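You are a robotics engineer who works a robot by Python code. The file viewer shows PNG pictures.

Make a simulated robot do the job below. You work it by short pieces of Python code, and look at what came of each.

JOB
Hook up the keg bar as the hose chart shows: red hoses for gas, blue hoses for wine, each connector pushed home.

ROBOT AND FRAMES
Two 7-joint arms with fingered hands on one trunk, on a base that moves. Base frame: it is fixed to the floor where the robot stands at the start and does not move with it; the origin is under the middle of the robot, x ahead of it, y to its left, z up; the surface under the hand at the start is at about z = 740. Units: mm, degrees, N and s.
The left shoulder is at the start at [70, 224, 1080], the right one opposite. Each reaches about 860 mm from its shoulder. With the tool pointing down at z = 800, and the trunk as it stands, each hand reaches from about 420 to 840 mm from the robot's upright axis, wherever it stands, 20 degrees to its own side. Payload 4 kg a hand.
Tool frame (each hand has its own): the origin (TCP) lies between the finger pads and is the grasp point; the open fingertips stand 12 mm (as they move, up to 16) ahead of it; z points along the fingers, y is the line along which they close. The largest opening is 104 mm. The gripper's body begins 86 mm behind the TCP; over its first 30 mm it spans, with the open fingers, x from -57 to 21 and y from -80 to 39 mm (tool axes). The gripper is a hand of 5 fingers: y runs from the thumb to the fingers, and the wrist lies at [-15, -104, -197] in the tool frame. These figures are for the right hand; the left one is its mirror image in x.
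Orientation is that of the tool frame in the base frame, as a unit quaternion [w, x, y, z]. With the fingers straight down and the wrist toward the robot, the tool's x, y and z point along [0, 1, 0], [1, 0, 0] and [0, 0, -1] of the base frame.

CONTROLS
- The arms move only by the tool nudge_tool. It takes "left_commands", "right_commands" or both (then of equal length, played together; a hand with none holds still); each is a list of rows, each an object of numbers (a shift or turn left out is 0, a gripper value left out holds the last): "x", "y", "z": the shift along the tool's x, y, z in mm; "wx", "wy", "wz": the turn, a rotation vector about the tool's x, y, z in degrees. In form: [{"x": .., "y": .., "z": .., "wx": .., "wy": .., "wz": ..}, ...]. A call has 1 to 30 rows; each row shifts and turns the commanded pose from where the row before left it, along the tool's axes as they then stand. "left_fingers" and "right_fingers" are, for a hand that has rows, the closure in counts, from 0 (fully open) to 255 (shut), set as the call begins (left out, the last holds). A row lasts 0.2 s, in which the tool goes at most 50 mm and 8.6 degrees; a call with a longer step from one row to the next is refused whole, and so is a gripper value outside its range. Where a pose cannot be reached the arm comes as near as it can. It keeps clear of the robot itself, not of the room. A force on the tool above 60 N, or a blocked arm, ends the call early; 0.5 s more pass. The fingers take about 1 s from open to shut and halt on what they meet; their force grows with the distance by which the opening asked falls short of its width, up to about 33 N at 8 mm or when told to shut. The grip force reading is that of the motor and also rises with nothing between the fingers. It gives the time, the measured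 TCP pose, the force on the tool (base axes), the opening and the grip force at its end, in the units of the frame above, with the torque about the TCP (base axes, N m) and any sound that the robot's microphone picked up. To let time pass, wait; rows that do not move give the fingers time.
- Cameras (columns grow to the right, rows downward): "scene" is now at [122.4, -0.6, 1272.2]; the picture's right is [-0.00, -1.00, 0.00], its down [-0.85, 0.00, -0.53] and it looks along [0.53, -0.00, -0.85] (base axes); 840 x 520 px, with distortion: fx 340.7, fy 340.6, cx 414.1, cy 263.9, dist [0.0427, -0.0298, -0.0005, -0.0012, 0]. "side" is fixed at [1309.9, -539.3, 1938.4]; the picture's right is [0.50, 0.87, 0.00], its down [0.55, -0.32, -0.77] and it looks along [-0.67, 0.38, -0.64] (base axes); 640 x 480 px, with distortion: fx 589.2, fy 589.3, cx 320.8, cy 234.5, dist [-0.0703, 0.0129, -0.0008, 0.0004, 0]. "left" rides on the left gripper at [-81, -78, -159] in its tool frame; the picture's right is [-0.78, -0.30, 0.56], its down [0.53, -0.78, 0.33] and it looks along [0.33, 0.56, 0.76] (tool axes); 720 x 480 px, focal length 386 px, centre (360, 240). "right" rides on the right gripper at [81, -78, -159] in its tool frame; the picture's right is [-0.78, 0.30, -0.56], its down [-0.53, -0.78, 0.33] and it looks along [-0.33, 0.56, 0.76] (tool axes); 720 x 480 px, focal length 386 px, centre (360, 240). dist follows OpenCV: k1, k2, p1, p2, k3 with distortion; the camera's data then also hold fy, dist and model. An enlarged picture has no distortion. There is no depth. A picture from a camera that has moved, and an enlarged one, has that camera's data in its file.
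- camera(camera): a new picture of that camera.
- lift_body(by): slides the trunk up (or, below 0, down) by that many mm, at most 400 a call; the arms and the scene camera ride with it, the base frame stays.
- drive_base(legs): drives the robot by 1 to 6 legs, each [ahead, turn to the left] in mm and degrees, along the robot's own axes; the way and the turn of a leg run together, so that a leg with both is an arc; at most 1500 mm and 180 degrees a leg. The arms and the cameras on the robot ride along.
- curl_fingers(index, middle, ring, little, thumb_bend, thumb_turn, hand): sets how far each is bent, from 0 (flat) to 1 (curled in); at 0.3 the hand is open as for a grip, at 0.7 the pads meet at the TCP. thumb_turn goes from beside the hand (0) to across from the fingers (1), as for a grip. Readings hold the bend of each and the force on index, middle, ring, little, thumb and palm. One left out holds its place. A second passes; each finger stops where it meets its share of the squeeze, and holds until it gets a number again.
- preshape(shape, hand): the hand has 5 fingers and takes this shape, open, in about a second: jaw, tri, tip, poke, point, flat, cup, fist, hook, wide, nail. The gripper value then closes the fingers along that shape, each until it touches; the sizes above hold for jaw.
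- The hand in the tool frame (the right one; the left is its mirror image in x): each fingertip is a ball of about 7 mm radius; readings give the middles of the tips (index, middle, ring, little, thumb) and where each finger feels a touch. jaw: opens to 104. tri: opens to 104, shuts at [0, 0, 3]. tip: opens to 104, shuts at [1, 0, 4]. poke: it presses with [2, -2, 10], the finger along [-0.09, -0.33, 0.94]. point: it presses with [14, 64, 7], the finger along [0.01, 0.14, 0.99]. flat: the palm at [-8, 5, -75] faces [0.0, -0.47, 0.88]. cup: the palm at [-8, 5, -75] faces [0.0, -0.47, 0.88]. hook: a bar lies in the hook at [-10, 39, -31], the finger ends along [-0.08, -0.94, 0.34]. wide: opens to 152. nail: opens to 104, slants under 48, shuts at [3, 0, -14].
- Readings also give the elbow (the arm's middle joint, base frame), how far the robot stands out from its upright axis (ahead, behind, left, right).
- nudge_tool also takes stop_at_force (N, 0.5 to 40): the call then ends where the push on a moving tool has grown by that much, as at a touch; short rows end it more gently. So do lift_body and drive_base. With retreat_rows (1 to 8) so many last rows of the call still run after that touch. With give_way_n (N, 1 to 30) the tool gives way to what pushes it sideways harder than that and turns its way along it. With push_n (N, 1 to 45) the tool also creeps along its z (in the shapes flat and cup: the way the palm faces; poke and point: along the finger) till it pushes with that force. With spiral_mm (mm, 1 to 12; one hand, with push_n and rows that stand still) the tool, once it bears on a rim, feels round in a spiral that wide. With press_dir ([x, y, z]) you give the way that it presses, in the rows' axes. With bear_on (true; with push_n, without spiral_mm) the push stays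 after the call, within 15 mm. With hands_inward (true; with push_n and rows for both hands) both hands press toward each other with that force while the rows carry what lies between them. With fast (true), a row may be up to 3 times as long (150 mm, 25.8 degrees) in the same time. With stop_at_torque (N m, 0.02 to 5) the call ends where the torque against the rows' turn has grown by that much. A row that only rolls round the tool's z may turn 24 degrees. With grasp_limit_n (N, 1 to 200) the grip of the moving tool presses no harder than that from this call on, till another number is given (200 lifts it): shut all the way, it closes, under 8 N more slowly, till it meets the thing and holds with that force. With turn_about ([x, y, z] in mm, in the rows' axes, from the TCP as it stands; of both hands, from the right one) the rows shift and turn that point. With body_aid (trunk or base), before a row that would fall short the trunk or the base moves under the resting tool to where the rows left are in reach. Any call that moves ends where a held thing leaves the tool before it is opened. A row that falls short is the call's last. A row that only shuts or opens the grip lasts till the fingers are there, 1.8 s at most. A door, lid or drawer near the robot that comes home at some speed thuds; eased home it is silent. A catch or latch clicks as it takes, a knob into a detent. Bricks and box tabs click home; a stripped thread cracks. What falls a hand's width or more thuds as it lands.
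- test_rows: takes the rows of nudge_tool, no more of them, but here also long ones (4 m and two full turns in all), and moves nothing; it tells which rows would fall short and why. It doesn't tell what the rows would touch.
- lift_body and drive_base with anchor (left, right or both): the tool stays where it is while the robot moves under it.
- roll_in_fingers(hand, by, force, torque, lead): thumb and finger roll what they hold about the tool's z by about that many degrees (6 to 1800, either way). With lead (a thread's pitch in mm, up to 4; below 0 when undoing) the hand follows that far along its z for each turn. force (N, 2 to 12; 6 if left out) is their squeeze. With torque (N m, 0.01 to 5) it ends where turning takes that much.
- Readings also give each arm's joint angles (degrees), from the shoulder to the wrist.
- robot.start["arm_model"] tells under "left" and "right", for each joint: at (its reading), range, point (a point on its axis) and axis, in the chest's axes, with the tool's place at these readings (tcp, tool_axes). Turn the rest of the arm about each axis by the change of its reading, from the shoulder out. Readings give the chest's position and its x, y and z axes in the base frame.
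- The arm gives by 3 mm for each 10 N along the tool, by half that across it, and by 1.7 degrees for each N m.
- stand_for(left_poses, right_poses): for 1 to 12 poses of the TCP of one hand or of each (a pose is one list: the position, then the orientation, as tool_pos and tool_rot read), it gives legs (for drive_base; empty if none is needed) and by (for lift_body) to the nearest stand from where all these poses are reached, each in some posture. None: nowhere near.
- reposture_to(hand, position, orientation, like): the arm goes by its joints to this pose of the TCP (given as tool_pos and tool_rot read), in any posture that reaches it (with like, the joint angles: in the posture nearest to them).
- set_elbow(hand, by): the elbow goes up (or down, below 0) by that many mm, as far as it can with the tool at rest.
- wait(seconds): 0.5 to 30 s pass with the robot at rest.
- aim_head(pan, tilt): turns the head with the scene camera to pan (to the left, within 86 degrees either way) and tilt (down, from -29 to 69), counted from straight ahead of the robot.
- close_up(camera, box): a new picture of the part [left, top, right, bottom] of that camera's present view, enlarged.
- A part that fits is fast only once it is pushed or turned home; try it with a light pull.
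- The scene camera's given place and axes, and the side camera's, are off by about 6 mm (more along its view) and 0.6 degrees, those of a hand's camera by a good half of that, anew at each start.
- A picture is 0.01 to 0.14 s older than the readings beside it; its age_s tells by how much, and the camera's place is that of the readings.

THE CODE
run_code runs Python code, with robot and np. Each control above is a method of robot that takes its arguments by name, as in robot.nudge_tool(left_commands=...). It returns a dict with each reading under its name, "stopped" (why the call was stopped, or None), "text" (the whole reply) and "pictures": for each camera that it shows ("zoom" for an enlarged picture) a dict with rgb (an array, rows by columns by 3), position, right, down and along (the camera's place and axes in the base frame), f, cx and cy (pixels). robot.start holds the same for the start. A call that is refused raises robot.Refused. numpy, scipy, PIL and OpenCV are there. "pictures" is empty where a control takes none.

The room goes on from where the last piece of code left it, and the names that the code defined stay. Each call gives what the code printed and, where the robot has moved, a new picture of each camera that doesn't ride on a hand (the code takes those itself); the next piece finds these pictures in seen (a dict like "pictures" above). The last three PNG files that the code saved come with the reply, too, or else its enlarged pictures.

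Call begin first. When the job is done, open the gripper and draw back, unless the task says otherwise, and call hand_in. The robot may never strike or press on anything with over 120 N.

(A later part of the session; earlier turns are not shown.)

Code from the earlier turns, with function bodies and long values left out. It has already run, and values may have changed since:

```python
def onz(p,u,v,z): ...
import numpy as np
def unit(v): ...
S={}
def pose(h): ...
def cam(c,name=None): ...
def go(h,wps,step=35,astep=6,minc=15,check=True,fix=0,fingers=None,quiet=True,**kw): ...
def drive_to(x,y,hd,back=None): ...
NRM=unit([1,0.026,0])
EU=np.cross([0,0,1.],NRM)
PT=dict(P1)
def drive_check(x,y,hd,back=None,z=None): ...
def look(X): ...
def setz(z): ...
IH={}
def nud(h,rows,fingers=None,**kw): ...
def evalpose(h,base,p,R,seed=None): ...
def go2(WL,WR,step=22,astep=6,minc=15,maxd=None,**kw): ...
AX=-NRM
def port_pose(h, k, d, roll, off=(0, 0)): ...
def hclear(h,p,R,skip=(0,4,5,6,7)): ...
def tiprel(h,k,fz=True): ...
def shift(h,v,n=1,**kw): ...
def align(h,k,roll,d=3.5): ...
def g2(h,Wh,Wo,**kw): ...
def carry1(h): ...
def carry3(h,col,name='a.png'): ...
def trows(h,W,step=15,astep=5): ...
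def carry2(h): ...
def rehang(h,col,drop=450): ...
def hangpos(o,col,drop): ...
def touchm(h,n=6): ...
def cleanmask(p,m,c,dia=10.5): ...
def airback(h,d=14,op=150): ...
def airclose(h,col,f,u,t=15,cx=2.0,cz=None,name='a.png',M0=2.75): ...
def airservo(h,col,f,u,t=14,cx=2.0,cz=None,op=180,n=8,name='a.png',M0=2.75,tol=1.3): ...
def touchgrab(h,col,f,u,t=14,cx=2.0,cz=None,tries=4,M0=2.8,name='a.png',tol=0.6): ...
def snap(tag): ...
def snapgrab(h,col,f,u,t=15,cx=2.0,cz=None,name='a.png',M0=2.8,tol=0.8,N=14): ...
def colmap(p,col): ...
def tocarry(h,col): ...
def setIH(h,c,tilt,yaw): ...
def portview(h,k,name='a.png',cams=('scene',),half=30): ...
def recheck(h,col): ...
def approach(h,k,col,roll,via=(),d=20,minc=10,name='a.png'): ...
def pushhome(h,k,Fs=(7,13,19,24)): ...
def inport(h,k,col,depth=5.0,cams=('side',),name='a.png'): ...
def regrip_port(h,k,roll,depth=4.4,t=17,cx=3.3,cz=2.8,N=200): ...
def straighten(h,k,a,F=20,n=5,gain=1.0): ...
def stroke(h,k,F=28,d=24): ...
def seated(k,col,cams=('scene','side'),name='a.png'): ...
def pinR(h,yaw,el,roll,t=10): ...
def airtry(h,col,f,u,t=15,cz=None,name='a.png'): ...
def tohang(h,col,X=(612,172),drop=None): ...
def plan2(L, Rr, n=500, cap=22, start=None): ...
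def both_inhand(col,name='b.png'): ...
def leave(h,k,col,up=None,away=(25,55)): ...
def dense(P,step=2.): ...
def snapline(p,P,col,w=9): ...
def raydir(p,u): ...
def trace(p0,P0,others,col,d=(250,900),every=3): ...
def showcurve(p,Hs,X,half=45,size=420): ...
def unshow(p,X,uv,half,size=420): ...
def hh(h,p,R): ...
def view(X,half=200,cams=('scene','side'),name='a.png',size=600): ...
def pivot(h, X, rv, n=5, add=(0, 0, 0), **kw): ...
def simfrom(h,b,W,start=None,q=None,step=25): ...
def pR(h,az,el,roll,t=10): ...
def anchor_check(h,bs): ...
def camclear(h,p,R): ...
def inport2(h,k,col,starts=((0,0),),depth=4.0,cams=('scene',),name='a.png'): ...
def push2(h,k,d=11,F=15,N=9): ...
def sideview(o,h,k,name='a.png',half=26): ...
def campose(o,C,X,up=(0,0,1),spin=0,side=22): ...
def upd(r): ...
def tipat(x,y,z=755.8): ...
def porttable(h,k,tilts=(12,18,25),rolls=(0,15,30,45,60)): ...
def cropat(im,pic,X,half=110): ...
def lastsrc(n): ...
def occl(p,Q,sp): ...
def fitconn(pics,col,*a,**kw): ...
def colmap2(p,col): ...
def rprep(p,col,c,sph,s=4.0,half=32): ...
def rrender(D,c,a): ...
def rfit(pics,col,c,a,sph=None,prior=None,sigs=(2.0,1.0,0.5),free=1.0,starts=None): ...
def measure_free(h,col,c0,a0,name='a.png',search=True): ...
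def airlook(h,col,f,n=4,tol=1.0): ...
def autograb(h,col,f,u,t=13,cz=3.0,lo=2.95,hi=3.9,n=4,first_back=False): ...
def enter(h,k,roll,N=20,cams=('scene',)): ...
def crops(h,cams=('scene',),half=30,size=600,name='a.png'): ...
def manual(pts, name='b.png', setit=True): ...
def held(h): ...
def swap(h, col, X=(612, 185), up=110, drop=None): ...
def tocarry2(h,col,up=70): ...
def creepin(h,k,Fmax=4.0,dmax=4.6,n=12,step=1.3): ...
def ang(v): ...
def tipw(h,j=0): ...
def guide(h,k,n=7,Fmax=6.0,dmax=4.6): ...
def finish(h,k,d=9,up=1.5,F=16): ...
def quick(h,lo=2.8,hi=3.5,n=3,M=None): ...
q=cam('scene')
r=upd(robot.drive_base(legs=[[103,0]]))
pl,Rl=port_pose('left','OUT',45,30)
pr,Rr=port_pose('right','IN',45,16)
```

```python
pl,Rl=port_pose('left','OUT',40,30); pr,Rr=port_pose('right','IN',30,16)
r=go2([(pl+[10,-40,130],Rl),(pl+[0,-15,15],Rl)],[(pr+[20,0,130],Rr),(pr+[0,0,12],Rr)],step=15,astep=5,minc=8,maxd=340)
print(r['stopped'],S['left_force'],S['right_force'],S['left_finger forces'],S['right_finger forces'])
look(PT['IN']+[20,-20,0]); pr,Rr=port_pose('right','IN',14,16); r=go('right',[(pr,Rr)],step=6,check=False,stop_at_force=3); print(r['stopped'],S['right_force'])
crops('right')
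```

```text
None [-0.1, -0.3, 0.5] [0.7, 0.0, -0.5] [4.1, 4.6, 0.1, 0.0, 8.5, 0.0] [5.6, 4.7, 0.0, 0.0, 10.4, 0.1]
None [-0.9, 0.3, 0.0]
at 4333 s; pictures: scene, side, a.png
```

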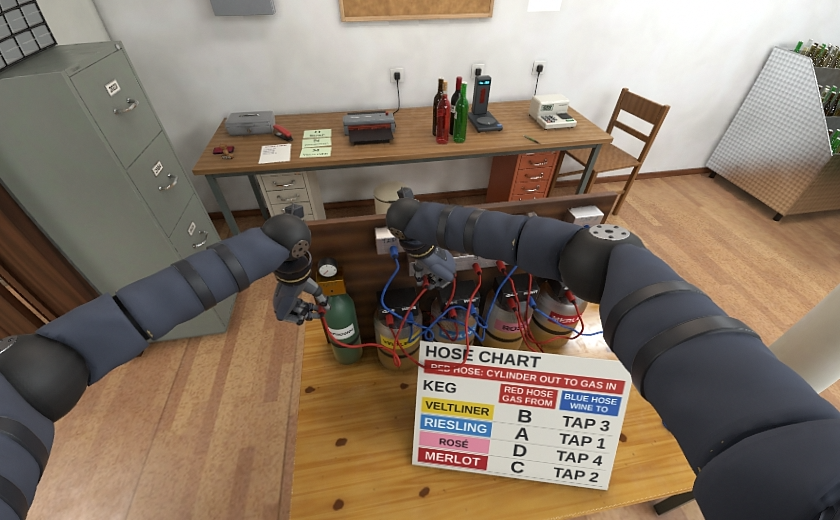

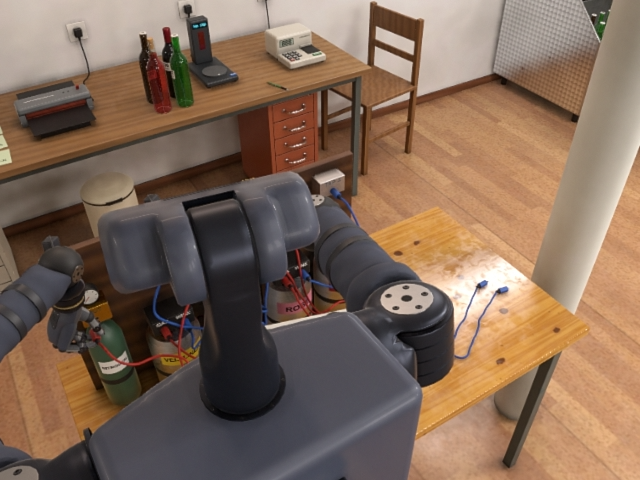

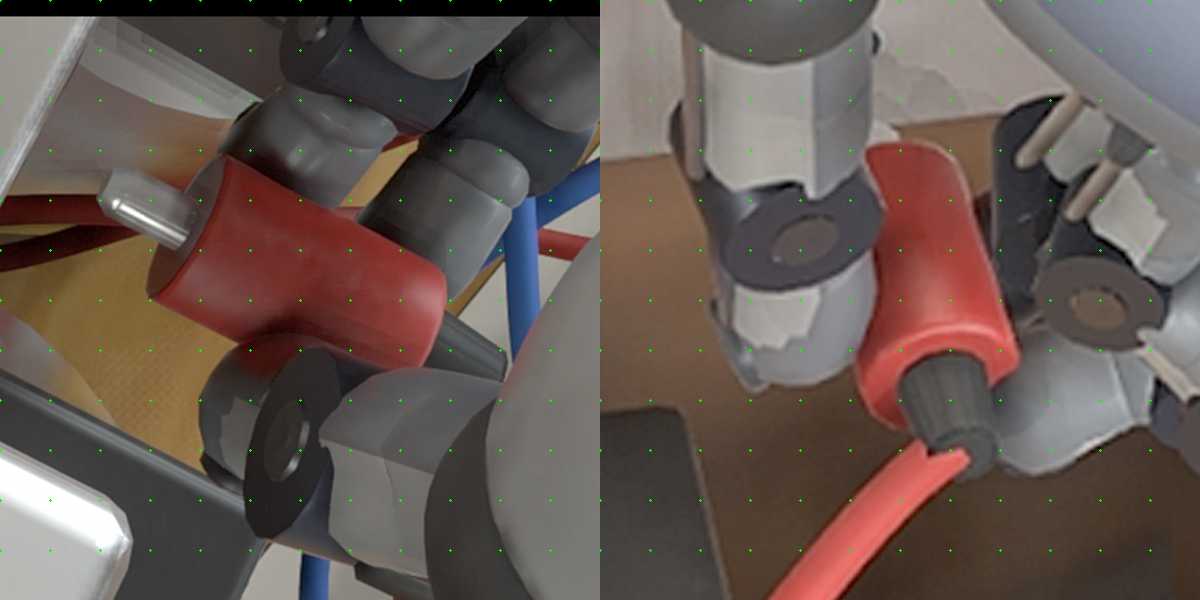

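```python
manual([(0,21.95,111,190),(0,13.25,186,226),(0,-13.25,406,345),(1,-13.25,938,377)])
h,k,ro='right','IN',16
ok=align(h,k,ro,d=3.5); print(ok)
portview(h,k,name='c.png')
```

```text
right c [ 3.64 -1.18  0.8 ] tilt 3.1 yaw -2.6 tip [25.53 -2.19  1.99] res px [-1. -2.  1.  2.  1. -3. -3.  1.]
aligned [2.53 0.99 1.37]
aligned [2.64 1.16 1.07]
True
at 4335 s; pictures: scene, side, b.png, c.png
```

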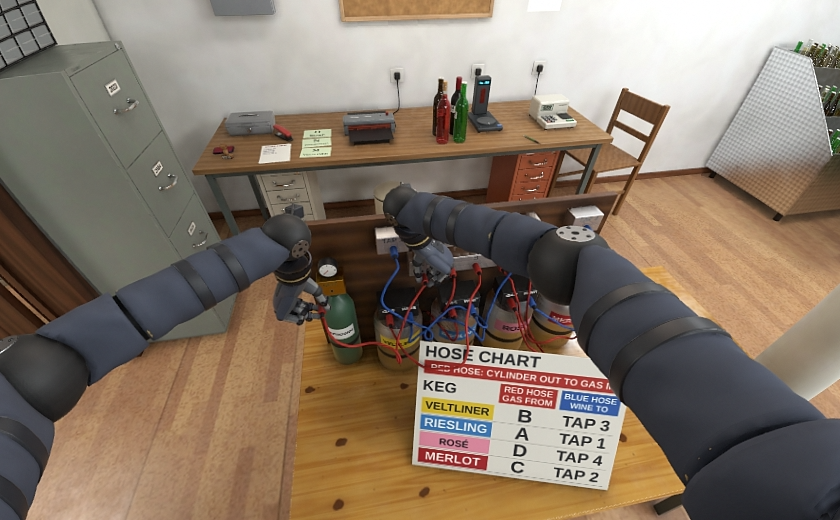

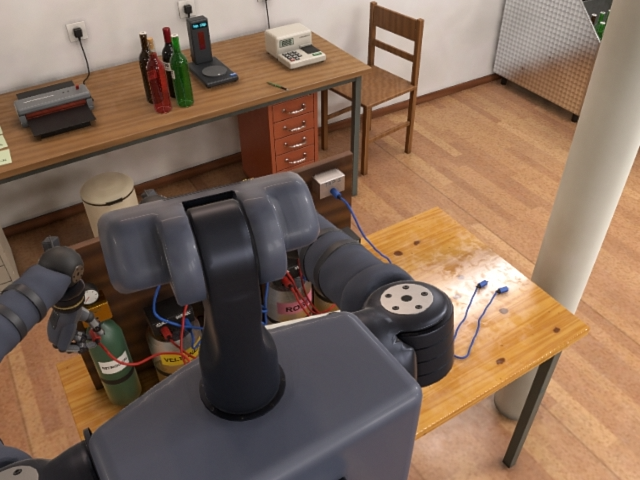

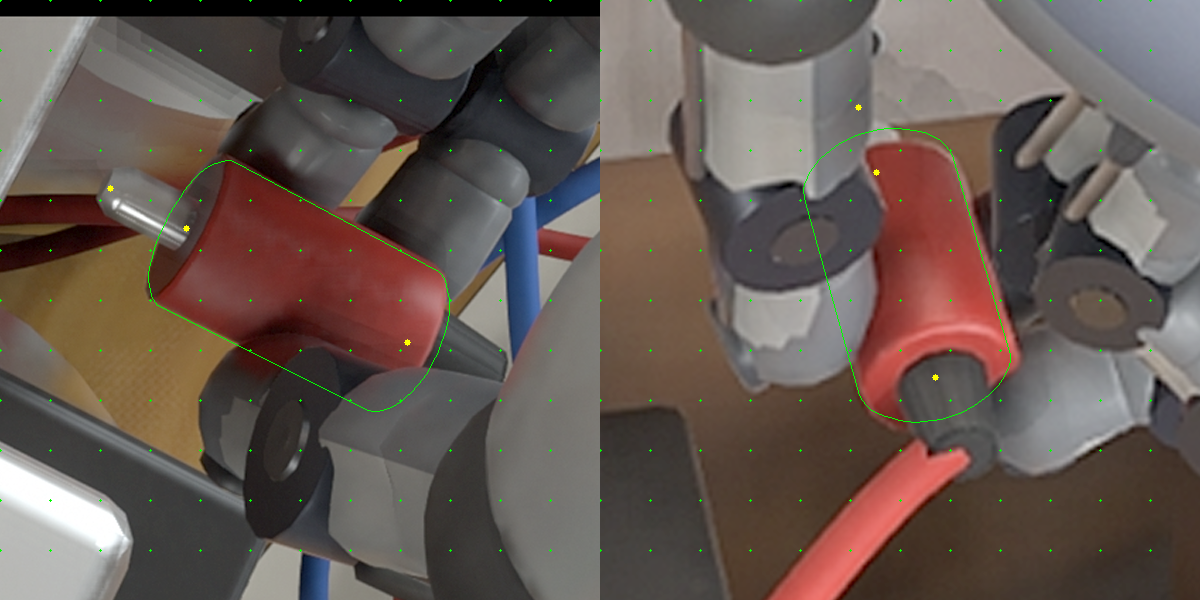

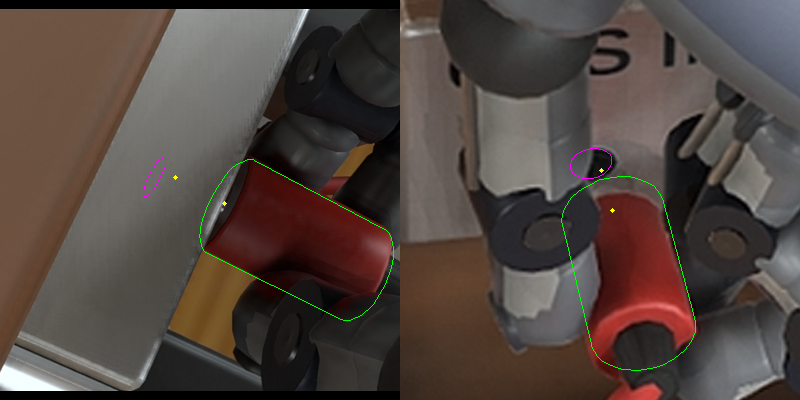

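```python
print(S['right_fingertips'],S['right_touch'],S['right_force'])
a_=unit(np.array([0.99,0.01,0.125])); IH['right']=(np.array([2.4,-0.2,2.5]),a_)
shift(h,NRM*4); print(tiprel(h,k)); ok=align(h,k,ro,d=9); print(ok)
portview(h,k,name='c.png',half=24)
```

```text
[[9.1, 11.8, 3.5], [-8.6, 11.8, 3.9], [-25.0, -4.0, -66.1], [-37.8, -5.2, -71.5], [0.2, -12.6, 2.9]] [[8.7, 7.8, 3.9], [-9.2, 7.8, 4.1], None, None, [-0.7, -6.7, 3.0]] [-0.9, -0.4, -0.3]
(array([ 7.4 ,  1.71, -4.23]), array([ 2.07, -4.85]))
aligned [ 9.11 -0.1  -0.59]
True
at 4340 s; pictures: scene, side, c.png
```

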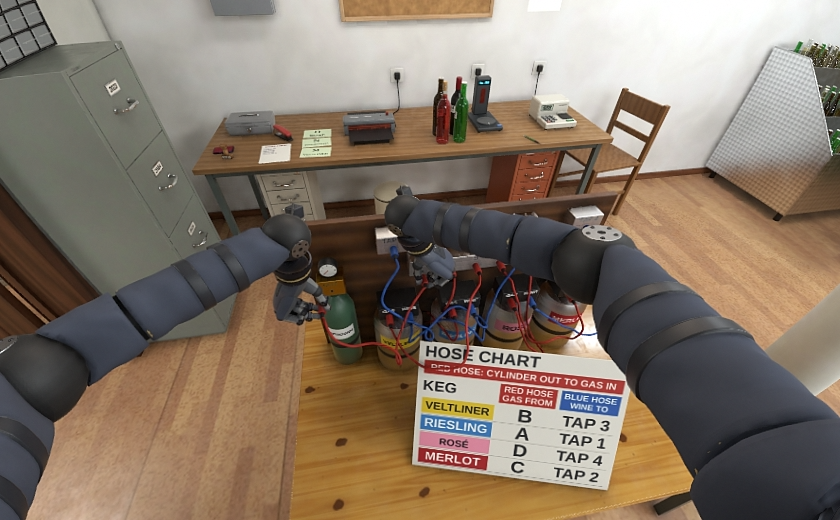

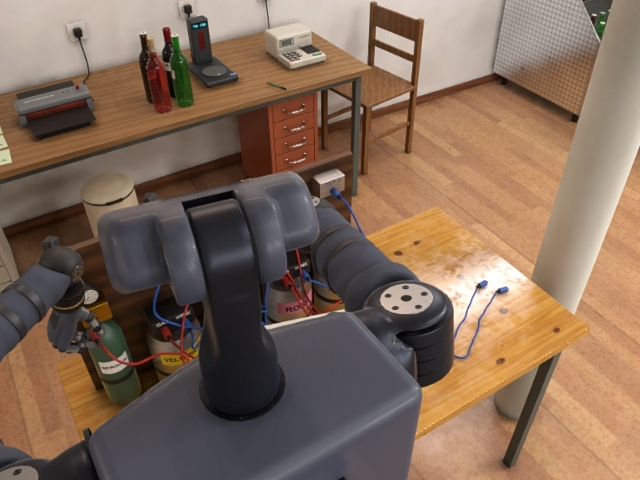

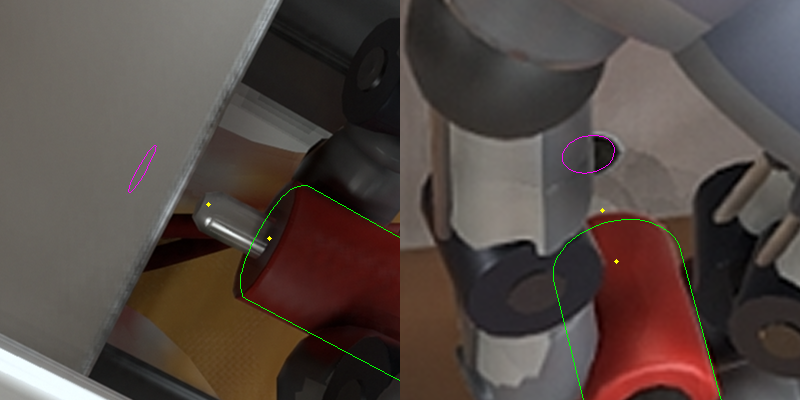

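```python
IH['right']=(np.array([2.6,-0.7,2.2]),a_)
ok=align(h,k,ro,d=3.0); print(ok)
nud(h,[{}],255,grasp_limit_n=13)
e=creepin(h,k,Fmax=2.5)
if e[0]<-1.0: e=guide(h,k)
portview(h,k,name='c.png',half=24)
```

```text
aligned [ 3.99 -0.49  0.96]
aligned [ 3.9  -0.32  0.71]
True
   [ 2.9 -0.1  1.2] [0.5 0.1 0.3] [6.2, 6.5, 12.7]
   [ 2.6 -0.   0.8] [ 0.4 -1.2  0.1] [6.7, 6.2, 13.0]
   [ 1.7 -1.2 -1.5] [ 0.  -0.4  0.3] [6.7, 6.2, 12.9]
   [ 1.4  0.8 -0.6] [ 0.1  0.2 -0.2] [6.7, 6.2, 13.0]
   [1.4 0.4 0.3] [ 0.1 -0.7  0.3] [6.9, 6.0, 12.9]
   [-0.3  0.1  0.3] [2.1 2.3 0.2] [8.1, 5.4, 12.6]
   [-0.9 -1.   0.4] [ 3.2  1.7 -0.2] [8.3, 5.4, 12.5]
at 4348 s; pictures: scene, side, c.png
```

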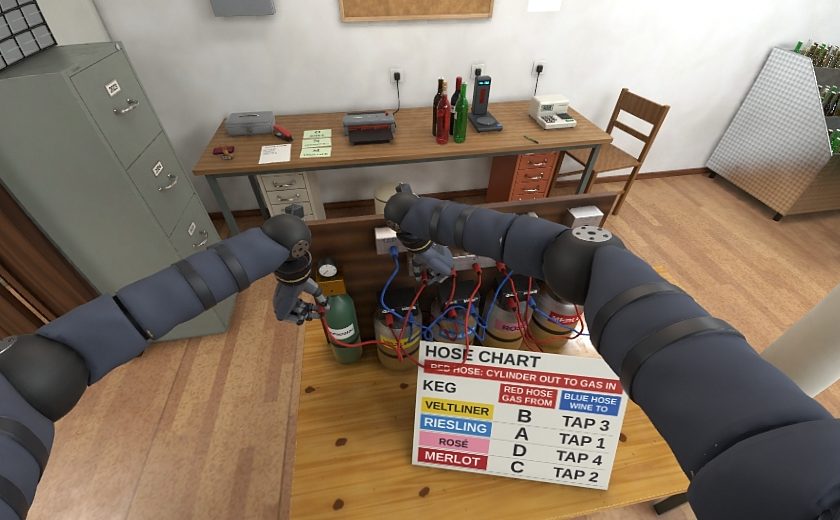

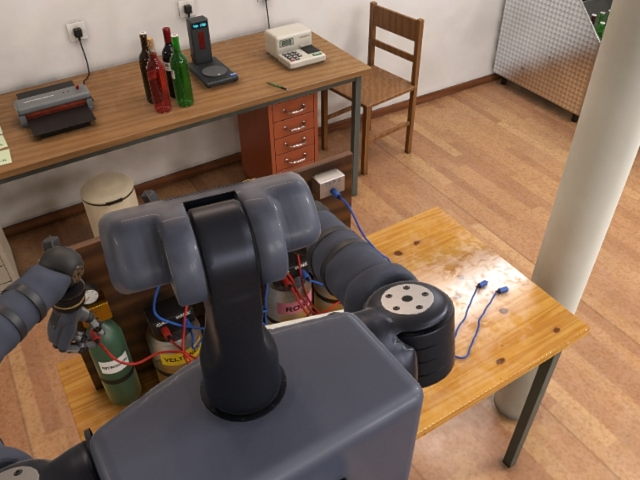

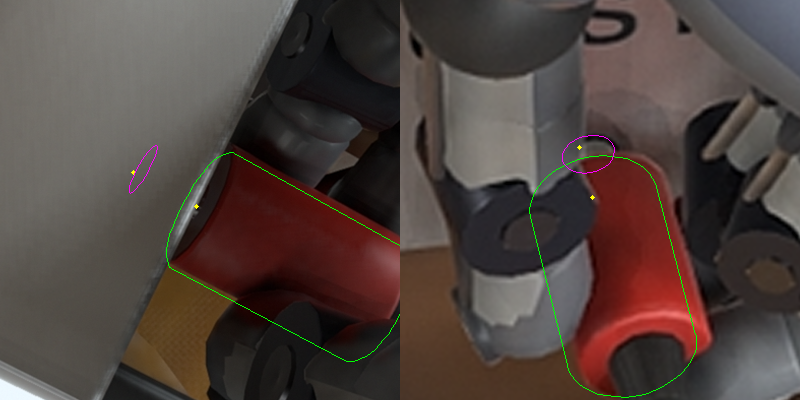

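```python
e=guide(h,k,n=8); portview(h,k,name='c.png',half=24)
```

```text
[-0.9 -0.9  0.7] [ 3.2  1.7 -0.2] [8.3, 5.4, 12.5]
   [-1.8  0.5  0.4] [4.6 1.6 0.3] [7.7, 5.6, 12.9]
   [-1.9  0.5  0.5] [5.5 0.7 0.4] [7.7, 5.6, 13.2]
   [-2.2  0.4  0.1] [ 6.   1.4 -0.5] [7.5, 5.6, 13.3]
at 4351 s; pictures: scene, side, c.png
```

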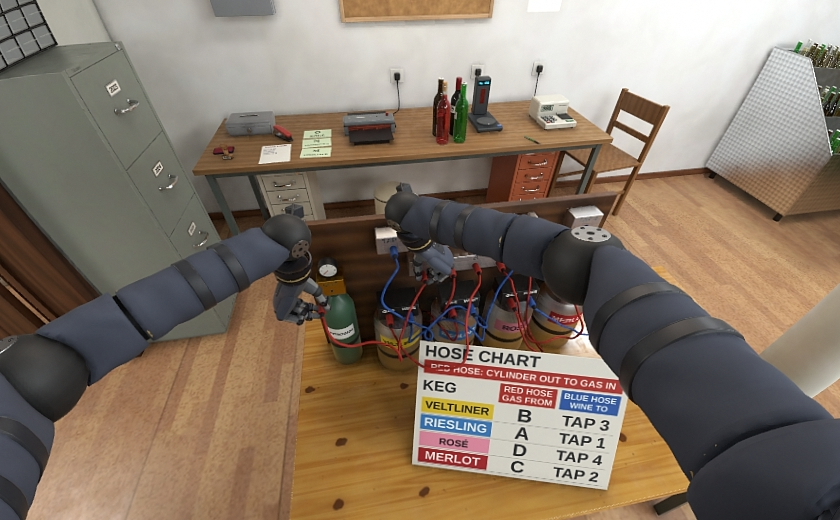

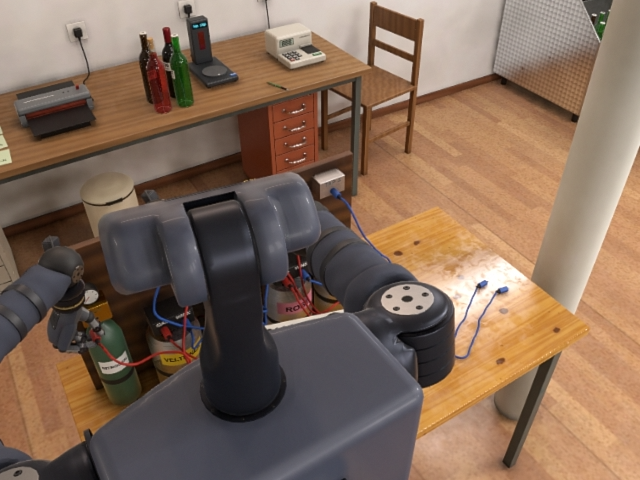

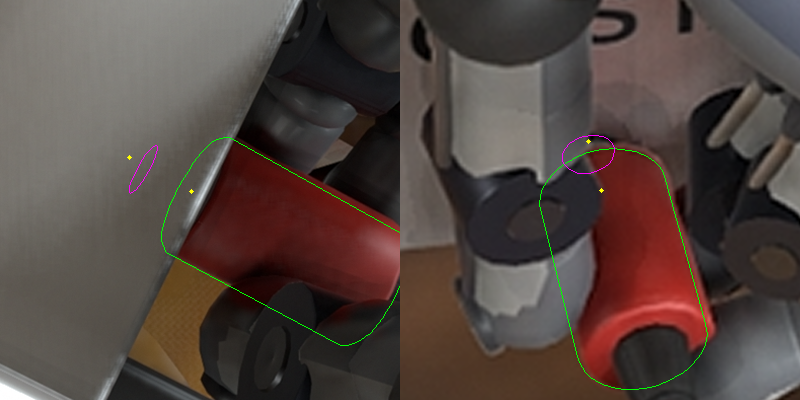

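```python
nud(h,[{}]*2,255,grasp_limit_n=20)
r=shift(h,AX*8+np.array([0,0,1])+EU*0.7,n=3,stop_at_force=13); print(r['stopped'],r.get('heard'),tiprel(h,k),S[h+'_force'],S[h+'_finger forces'])
portview(h,k,name='c.png',half=24)
```

```text
None None (array([-5.62,  1.63, -0.39]), array([-0.14, -0.41])) [14.1, -0.1, -1.5] [11.5, 9.6, 0.1, 0.0, 20.7, 0.0]
at 4353 s; pictures: scene, side, c.png
```

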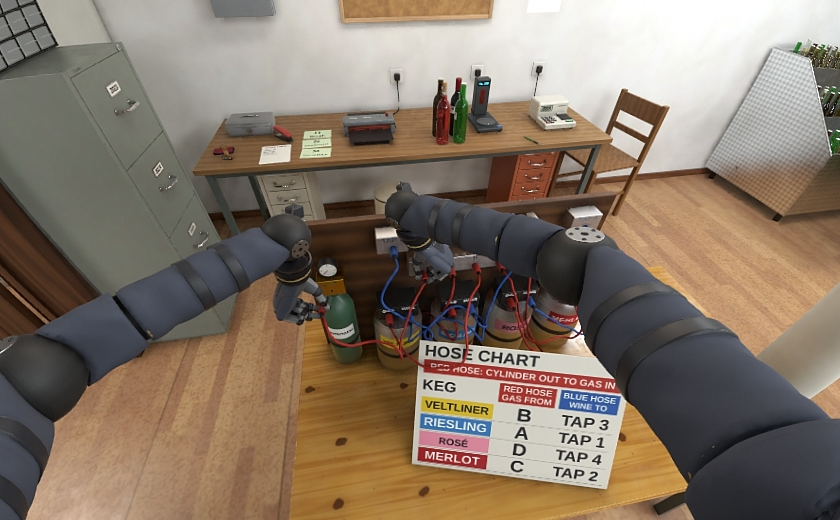

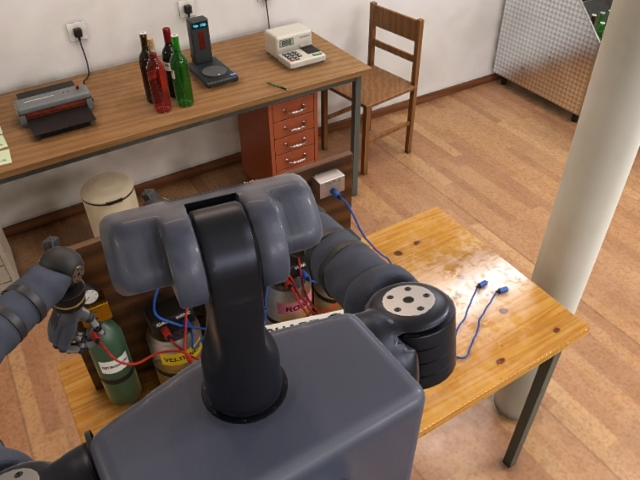

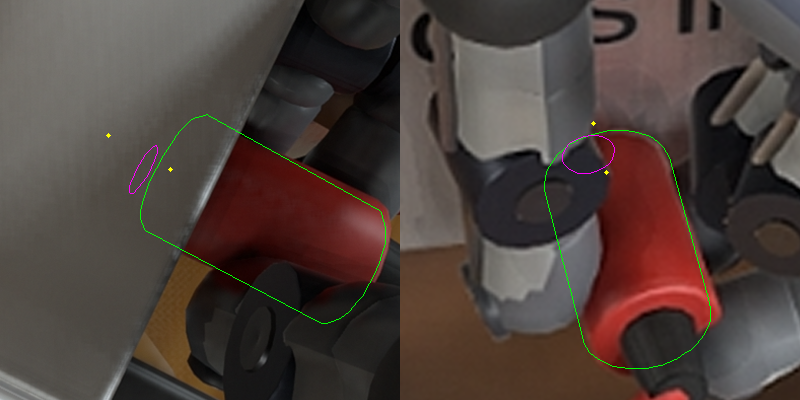

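```python
for i in range(3):
    r=shift(h,AX*3+np.array([0,0,0.2])-EU*0.2,n=2); print(r['stopped'],r.get('heard'),tiprel(h,k)[0],S[h+'_force'],S[h+'_finger forces'])
    if r.get('heard') or not held(h) or np.array(S[h+'_force'])@NRM>21: break
portview(h,k,name='c.png',half=24)
```

```text
[heard] snap
None snap [-8.94  1.21  0.83] [15.7, 0.0, -0.2] [16.4, 8.9, 0.1, 0.0, 21.3, 0.0]
at 4354 s; pictures: scene, side, c.png
```

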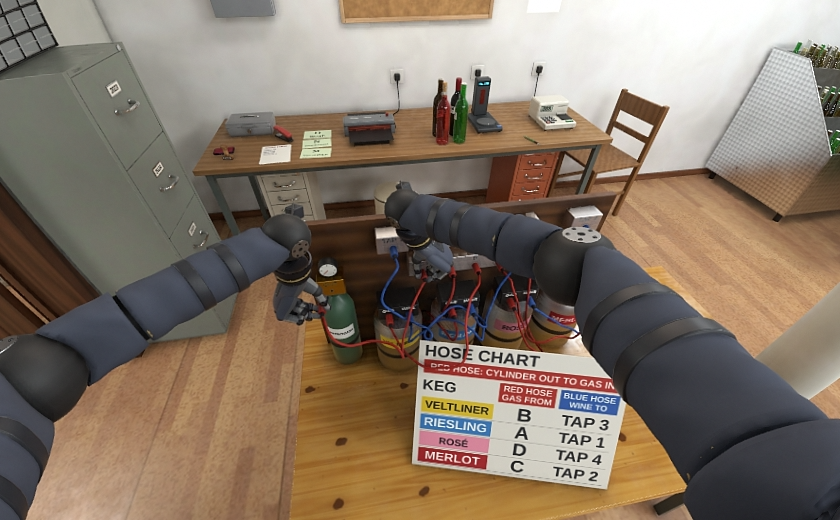

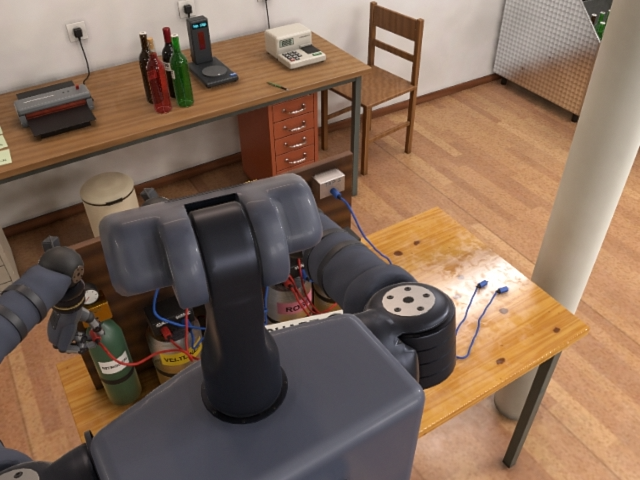

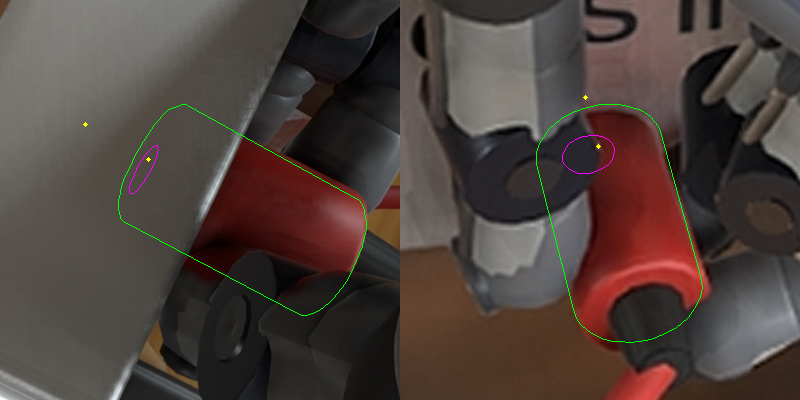

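```python
print(leave('right','IN','red'))
h,k,ro='left','OUT',30
look(PT[k]+[20,0,0]); pl,Rl=port_pose(h,k,14,ro); r=go(h,[(pl,Rl)],step=8,check=False,stop_at_force=3); print(r['stopped'],S['left_force'],S['left_finger forces'])
crops('left',cams=('scene','side'),size=500)
```

```text
pull ['stops so far: 1'] [-2.9, -3.2, -0.6] [-6.2   0.44 -0.22]
out ['stops so far: 1']
released True
IN seated: out 12.6 right 0.4 up 0.0 [65, 0]
True
None [-0.5, 0.5, -0.6] [4.2, 4.9, 0.1, 0.0, 8.9, 0.2]
at 4374 s; pictures: scene, side, c.png, a.png
```

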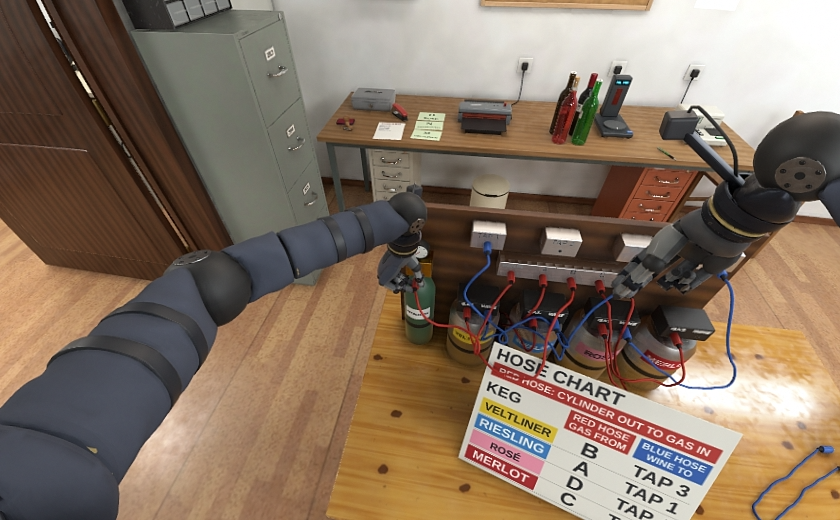

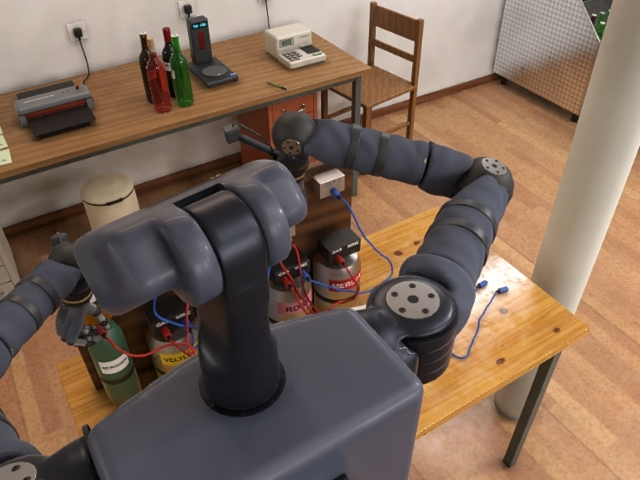

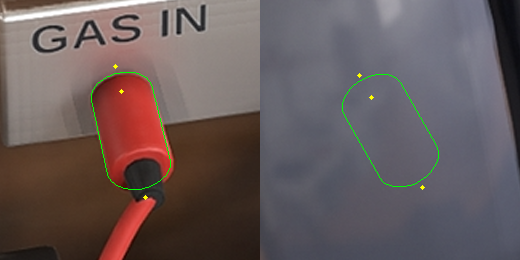

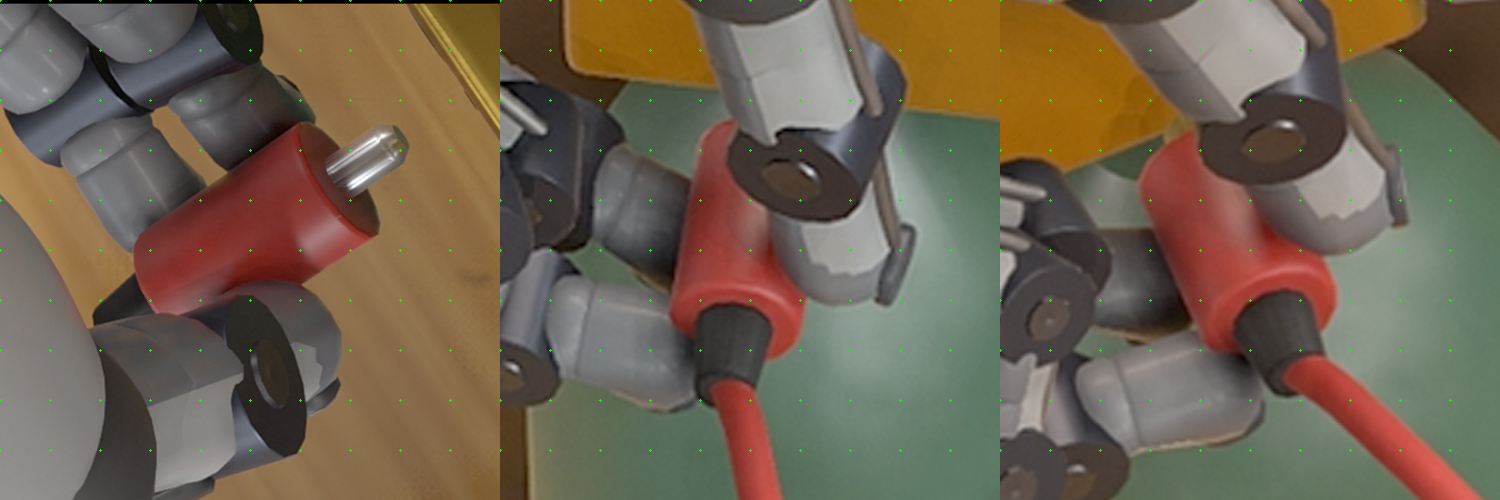

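```python
print(IH)
manual([(0,21.95,399,141),(0,13.25,340,178),(0,-13.25,170,292),(1,-13.25,737,320),(2,-13.25,1272,308)])
```

```text
{'left': (array([-2.04, -2.38,  3.  ]), array([-1.  ,  0.06,  0.07]))}
left c [-4.06 -2.45  1.08] tilt -2.3 yaw 2.1 tip [-25.97  -1.66   0.19] res px [-0. -2.  0.  2.  3.  4. -4. -2. -0.  3.]
at 4374 s; pictures: b.png
```

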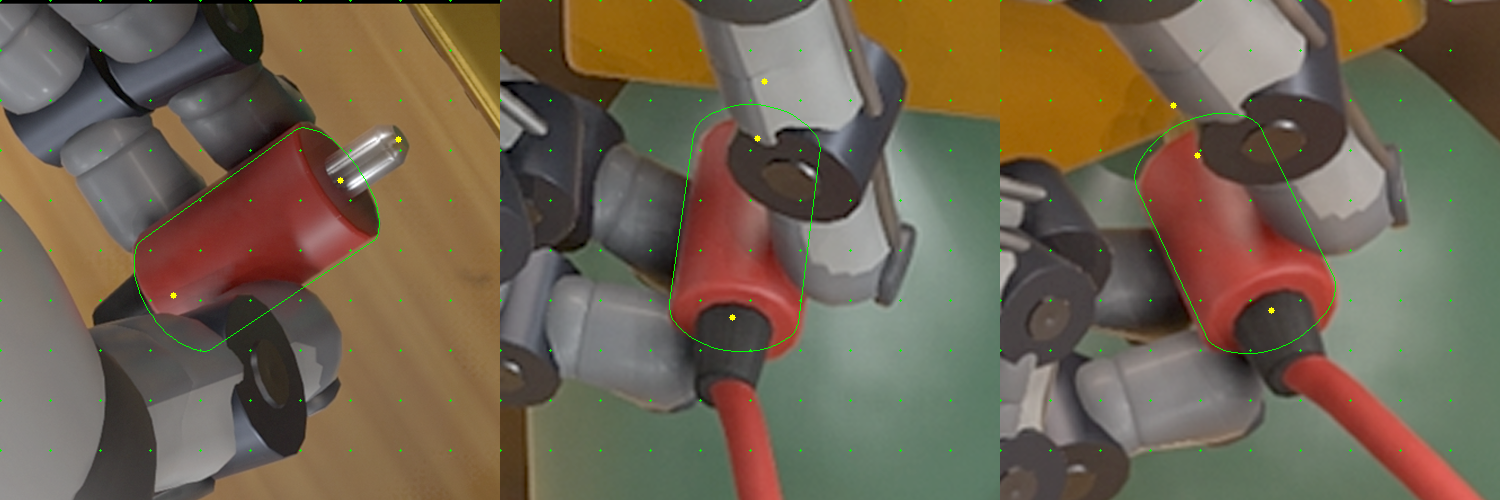

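```python
manual([(0,21.95,399,141),(0,13.25,340,178),(0,-13.25,170,292),(1,-13.25,737,320),(2,-13.25,1272,308),(1,13.25,758,153),(2,13.25,1203,164)])
ok=align(h,k,ro,d=5); print(ok)
portview(h,k,name='c.png',cams=('scene','side'),half=24)
```

```text
left c [-3.66 -2.17  1.73] tilt 1.3 yaw 3.9 tip [-25.56  -0.7    2.22] res px [ 2. -3.  2.  1.  0.  6. -5. -1.  1.  4. -0. -3. -0.  1.]
aligned [ 4.44  0.6  -0.45]
True
at 4374 s; pictures: scene, side, b.png, c.png
```

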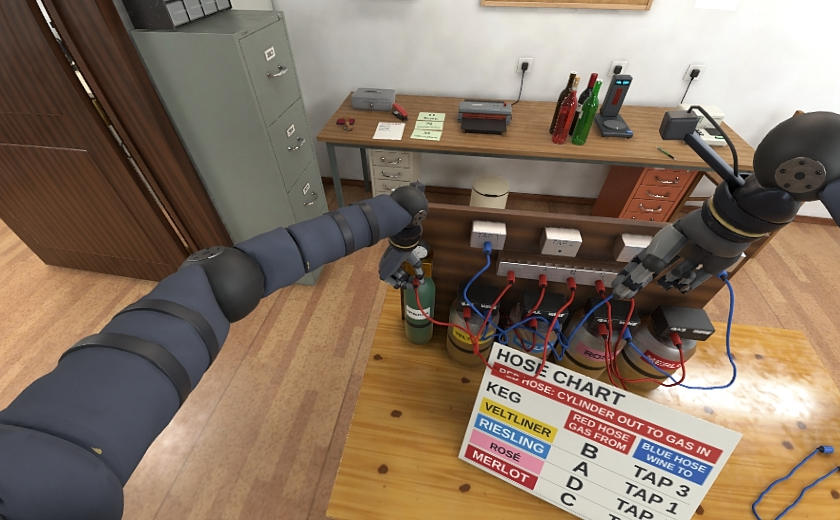

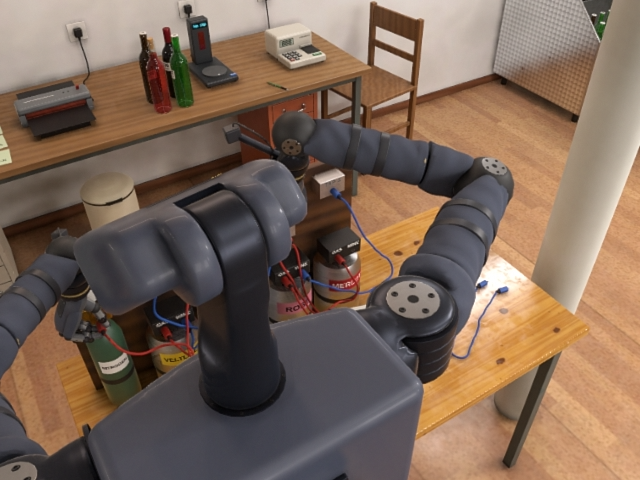

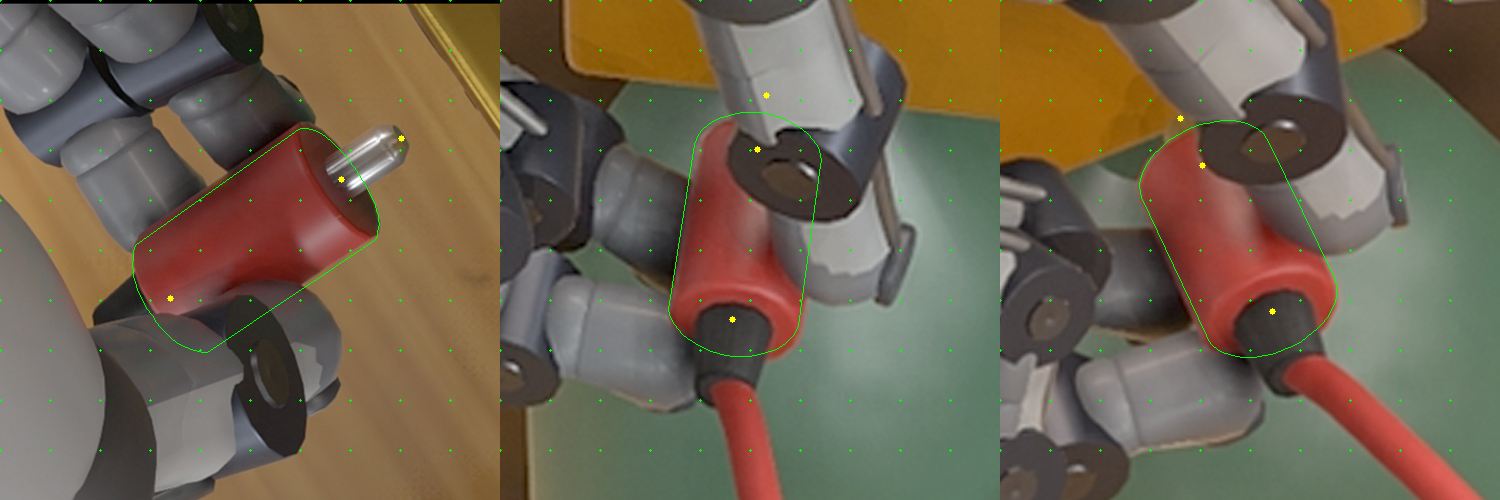

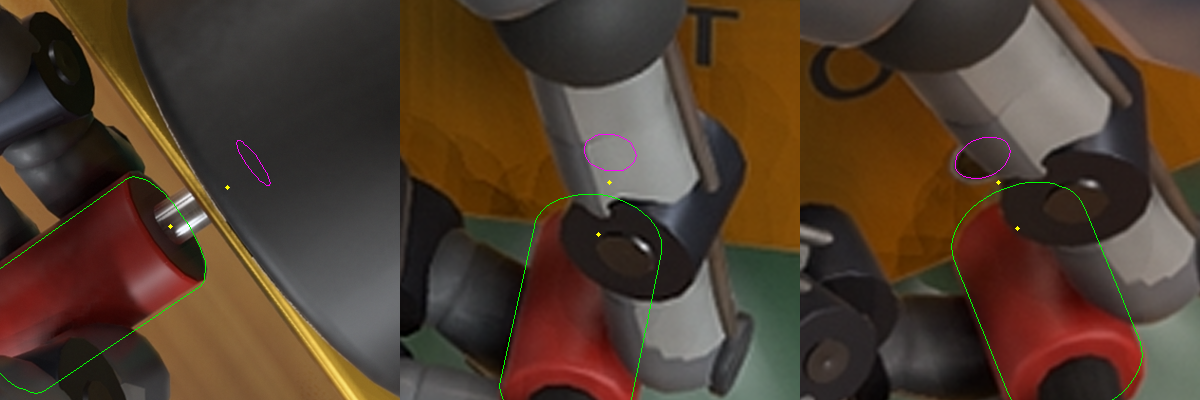

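```python
nud(h,[{}],255,grasp_limit_n=13)
e=creepin(h,k,Fmax=2.5)
e=guide(h,k)
portview(h,k,name='c.png',cams=('scene','side'),half=24)
```

```text
[ 4.5  0.5 -0.2] [0.5 0.4 0.6] [6.9, 6.4, 13.2]
   [ 2.7 -0.4  0.1] [0.7 1.1 0.6] [6.6, 6.4, 12.8]
   [ 1.6 -0.  -0.3] [0.1 0.8 0.7] [6.5, 6.4, 12.7]
   [-0.1  0.1  0.1] [ 0.6 -0.9 -0.6] [6.2, 5.7, 11.1]
   [-0.8 -0.2 -0.6] [ 1.2 -0.6 -1. ] [6.7, 5.6, 11.3]
   [-1.6 -0.2 -0.2] [ 1.1 -0.7 -1.5] [6.9, 4.8, 11.0]
   [-3.  -0.3  0.8] [ 2.2 -0.2 -2. ] [6.7, 5.0, 10.7]
   [-3.5 -0.2  0.4] [ 2.6 -1.1 -1.3] [6.6, 5.8, 11.3]
   [-3.5 -0.2  0.4] [ 2.6 -1.1 -1.3] [6.6, 5.8, 11.3]
   [-4.1  0.1 -1.2] [ 3.1  0.2 -2. ] [6.4, 6.1, 11.6]
   [-3.2  0.3 -1.7] [ 3.5 -0.9 -0.1] [6.1, 6.0, 11.7]
   [-4.3 -0.8 -1.6] [ 5.  -0.7 -0.8] [6.0, 6.5, 11.8]
   [-4.6 -0.6 -1.7] [ 6.  -0.4 -0.6] [6.2, 6.0, 11.6]
   [-5.4 -0.8 -2.7] [ 6.4 -1.  -1.7] [6.4, 6.1, 11.5]
at 4388 s; pictures: scene, side, c.png
```

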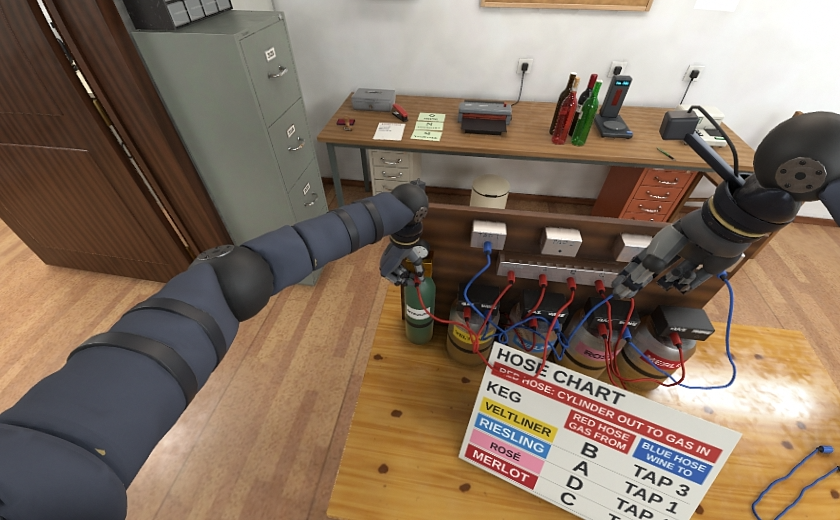

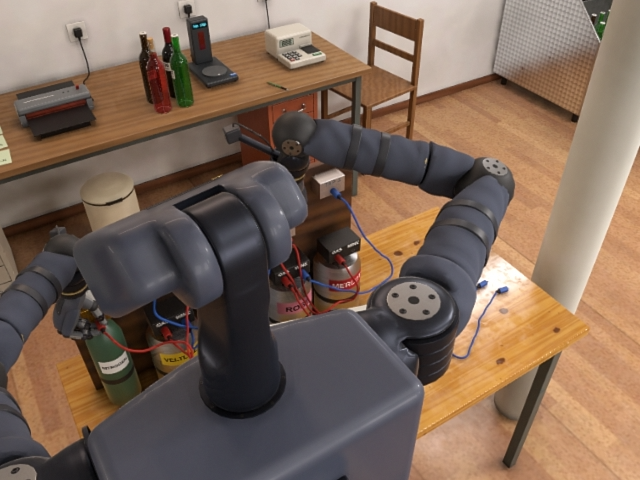

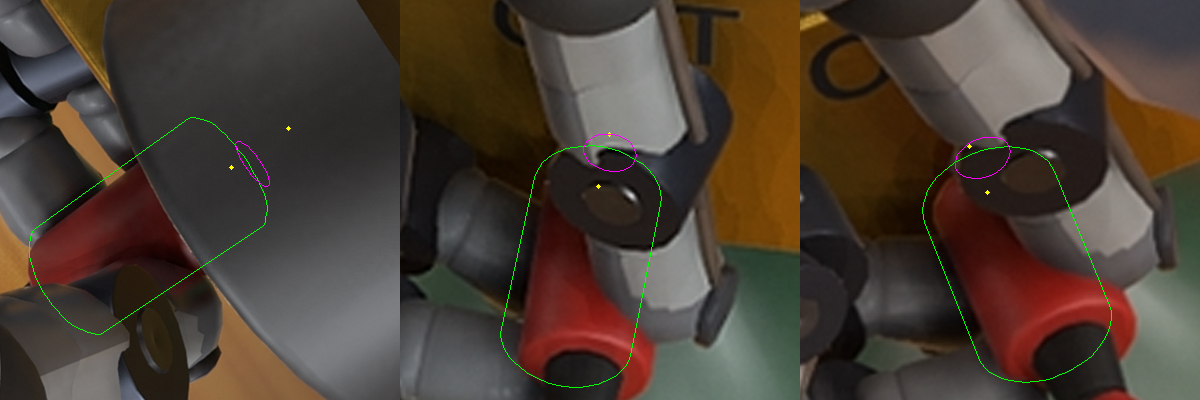

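```python
print(S['left_fingertips'],S['left_touch'],S['left_force'],S['left_torque'])
crops('left',cams=('scene','side'),size=500)
```

```text
[[-9.5, 8.7, 3.6], [9.3, 9.3, 4.3], [24.7, -4.5, -65.9], [36.8, -6.0, -70.8], [0.2, -12.7, 2.9]] [[-8.9, 5.1, 3.2], [8.5, 4.7, 5.0], None, None, [-0.1, -10.5, 2.6]] [6.4, -1.0, -1.7] [0.0, 0.02, 0.01]
at 4388 s; pictures: a.png
```

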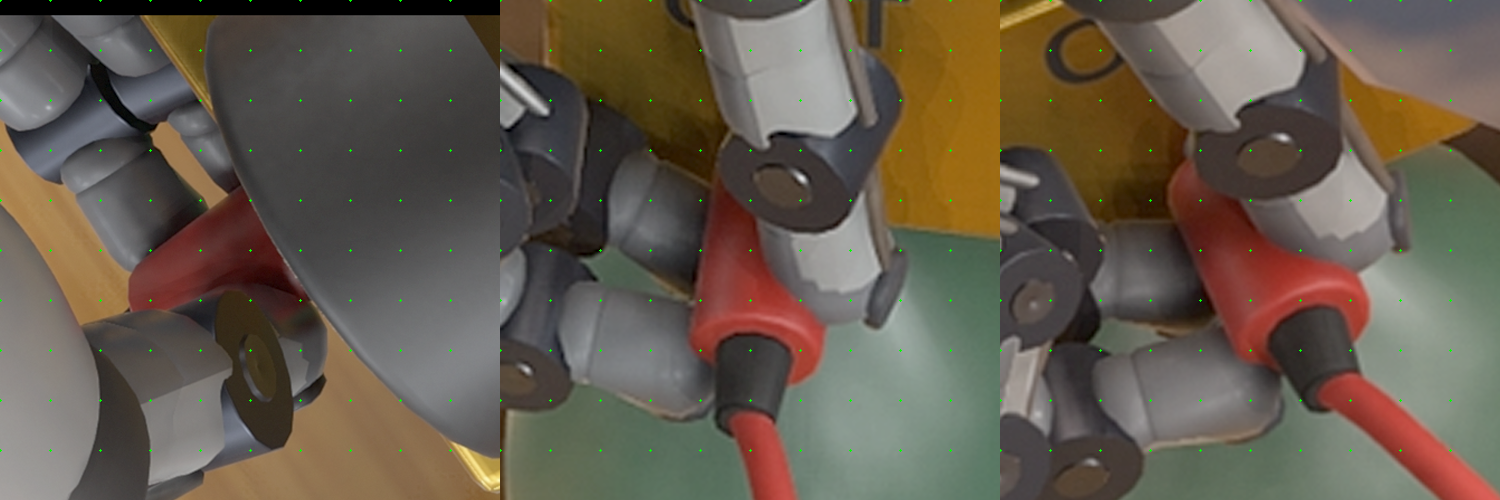

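```python
old=IH['left']
manual([(0,-13.25,164,331),(1,-13.25,757,347),(2,-13.25,1305,322),(1,13.25,772,190),(2,13.25,1231,180)])
print(tiprel(h,k))
```

```text
left c [-1.75 -3.94  2.51] tilt -0.6 yaw 6.9 tip [-23.54  -1.3    2.27] res px [ 3.  3. -5. -1.  1.  1.  0. -7.  3.  6.]
(array([-3.21, -0.72, -2.9 ]), array([-3.14, -0.04]))
at 4388 s; pictures: b.png
```

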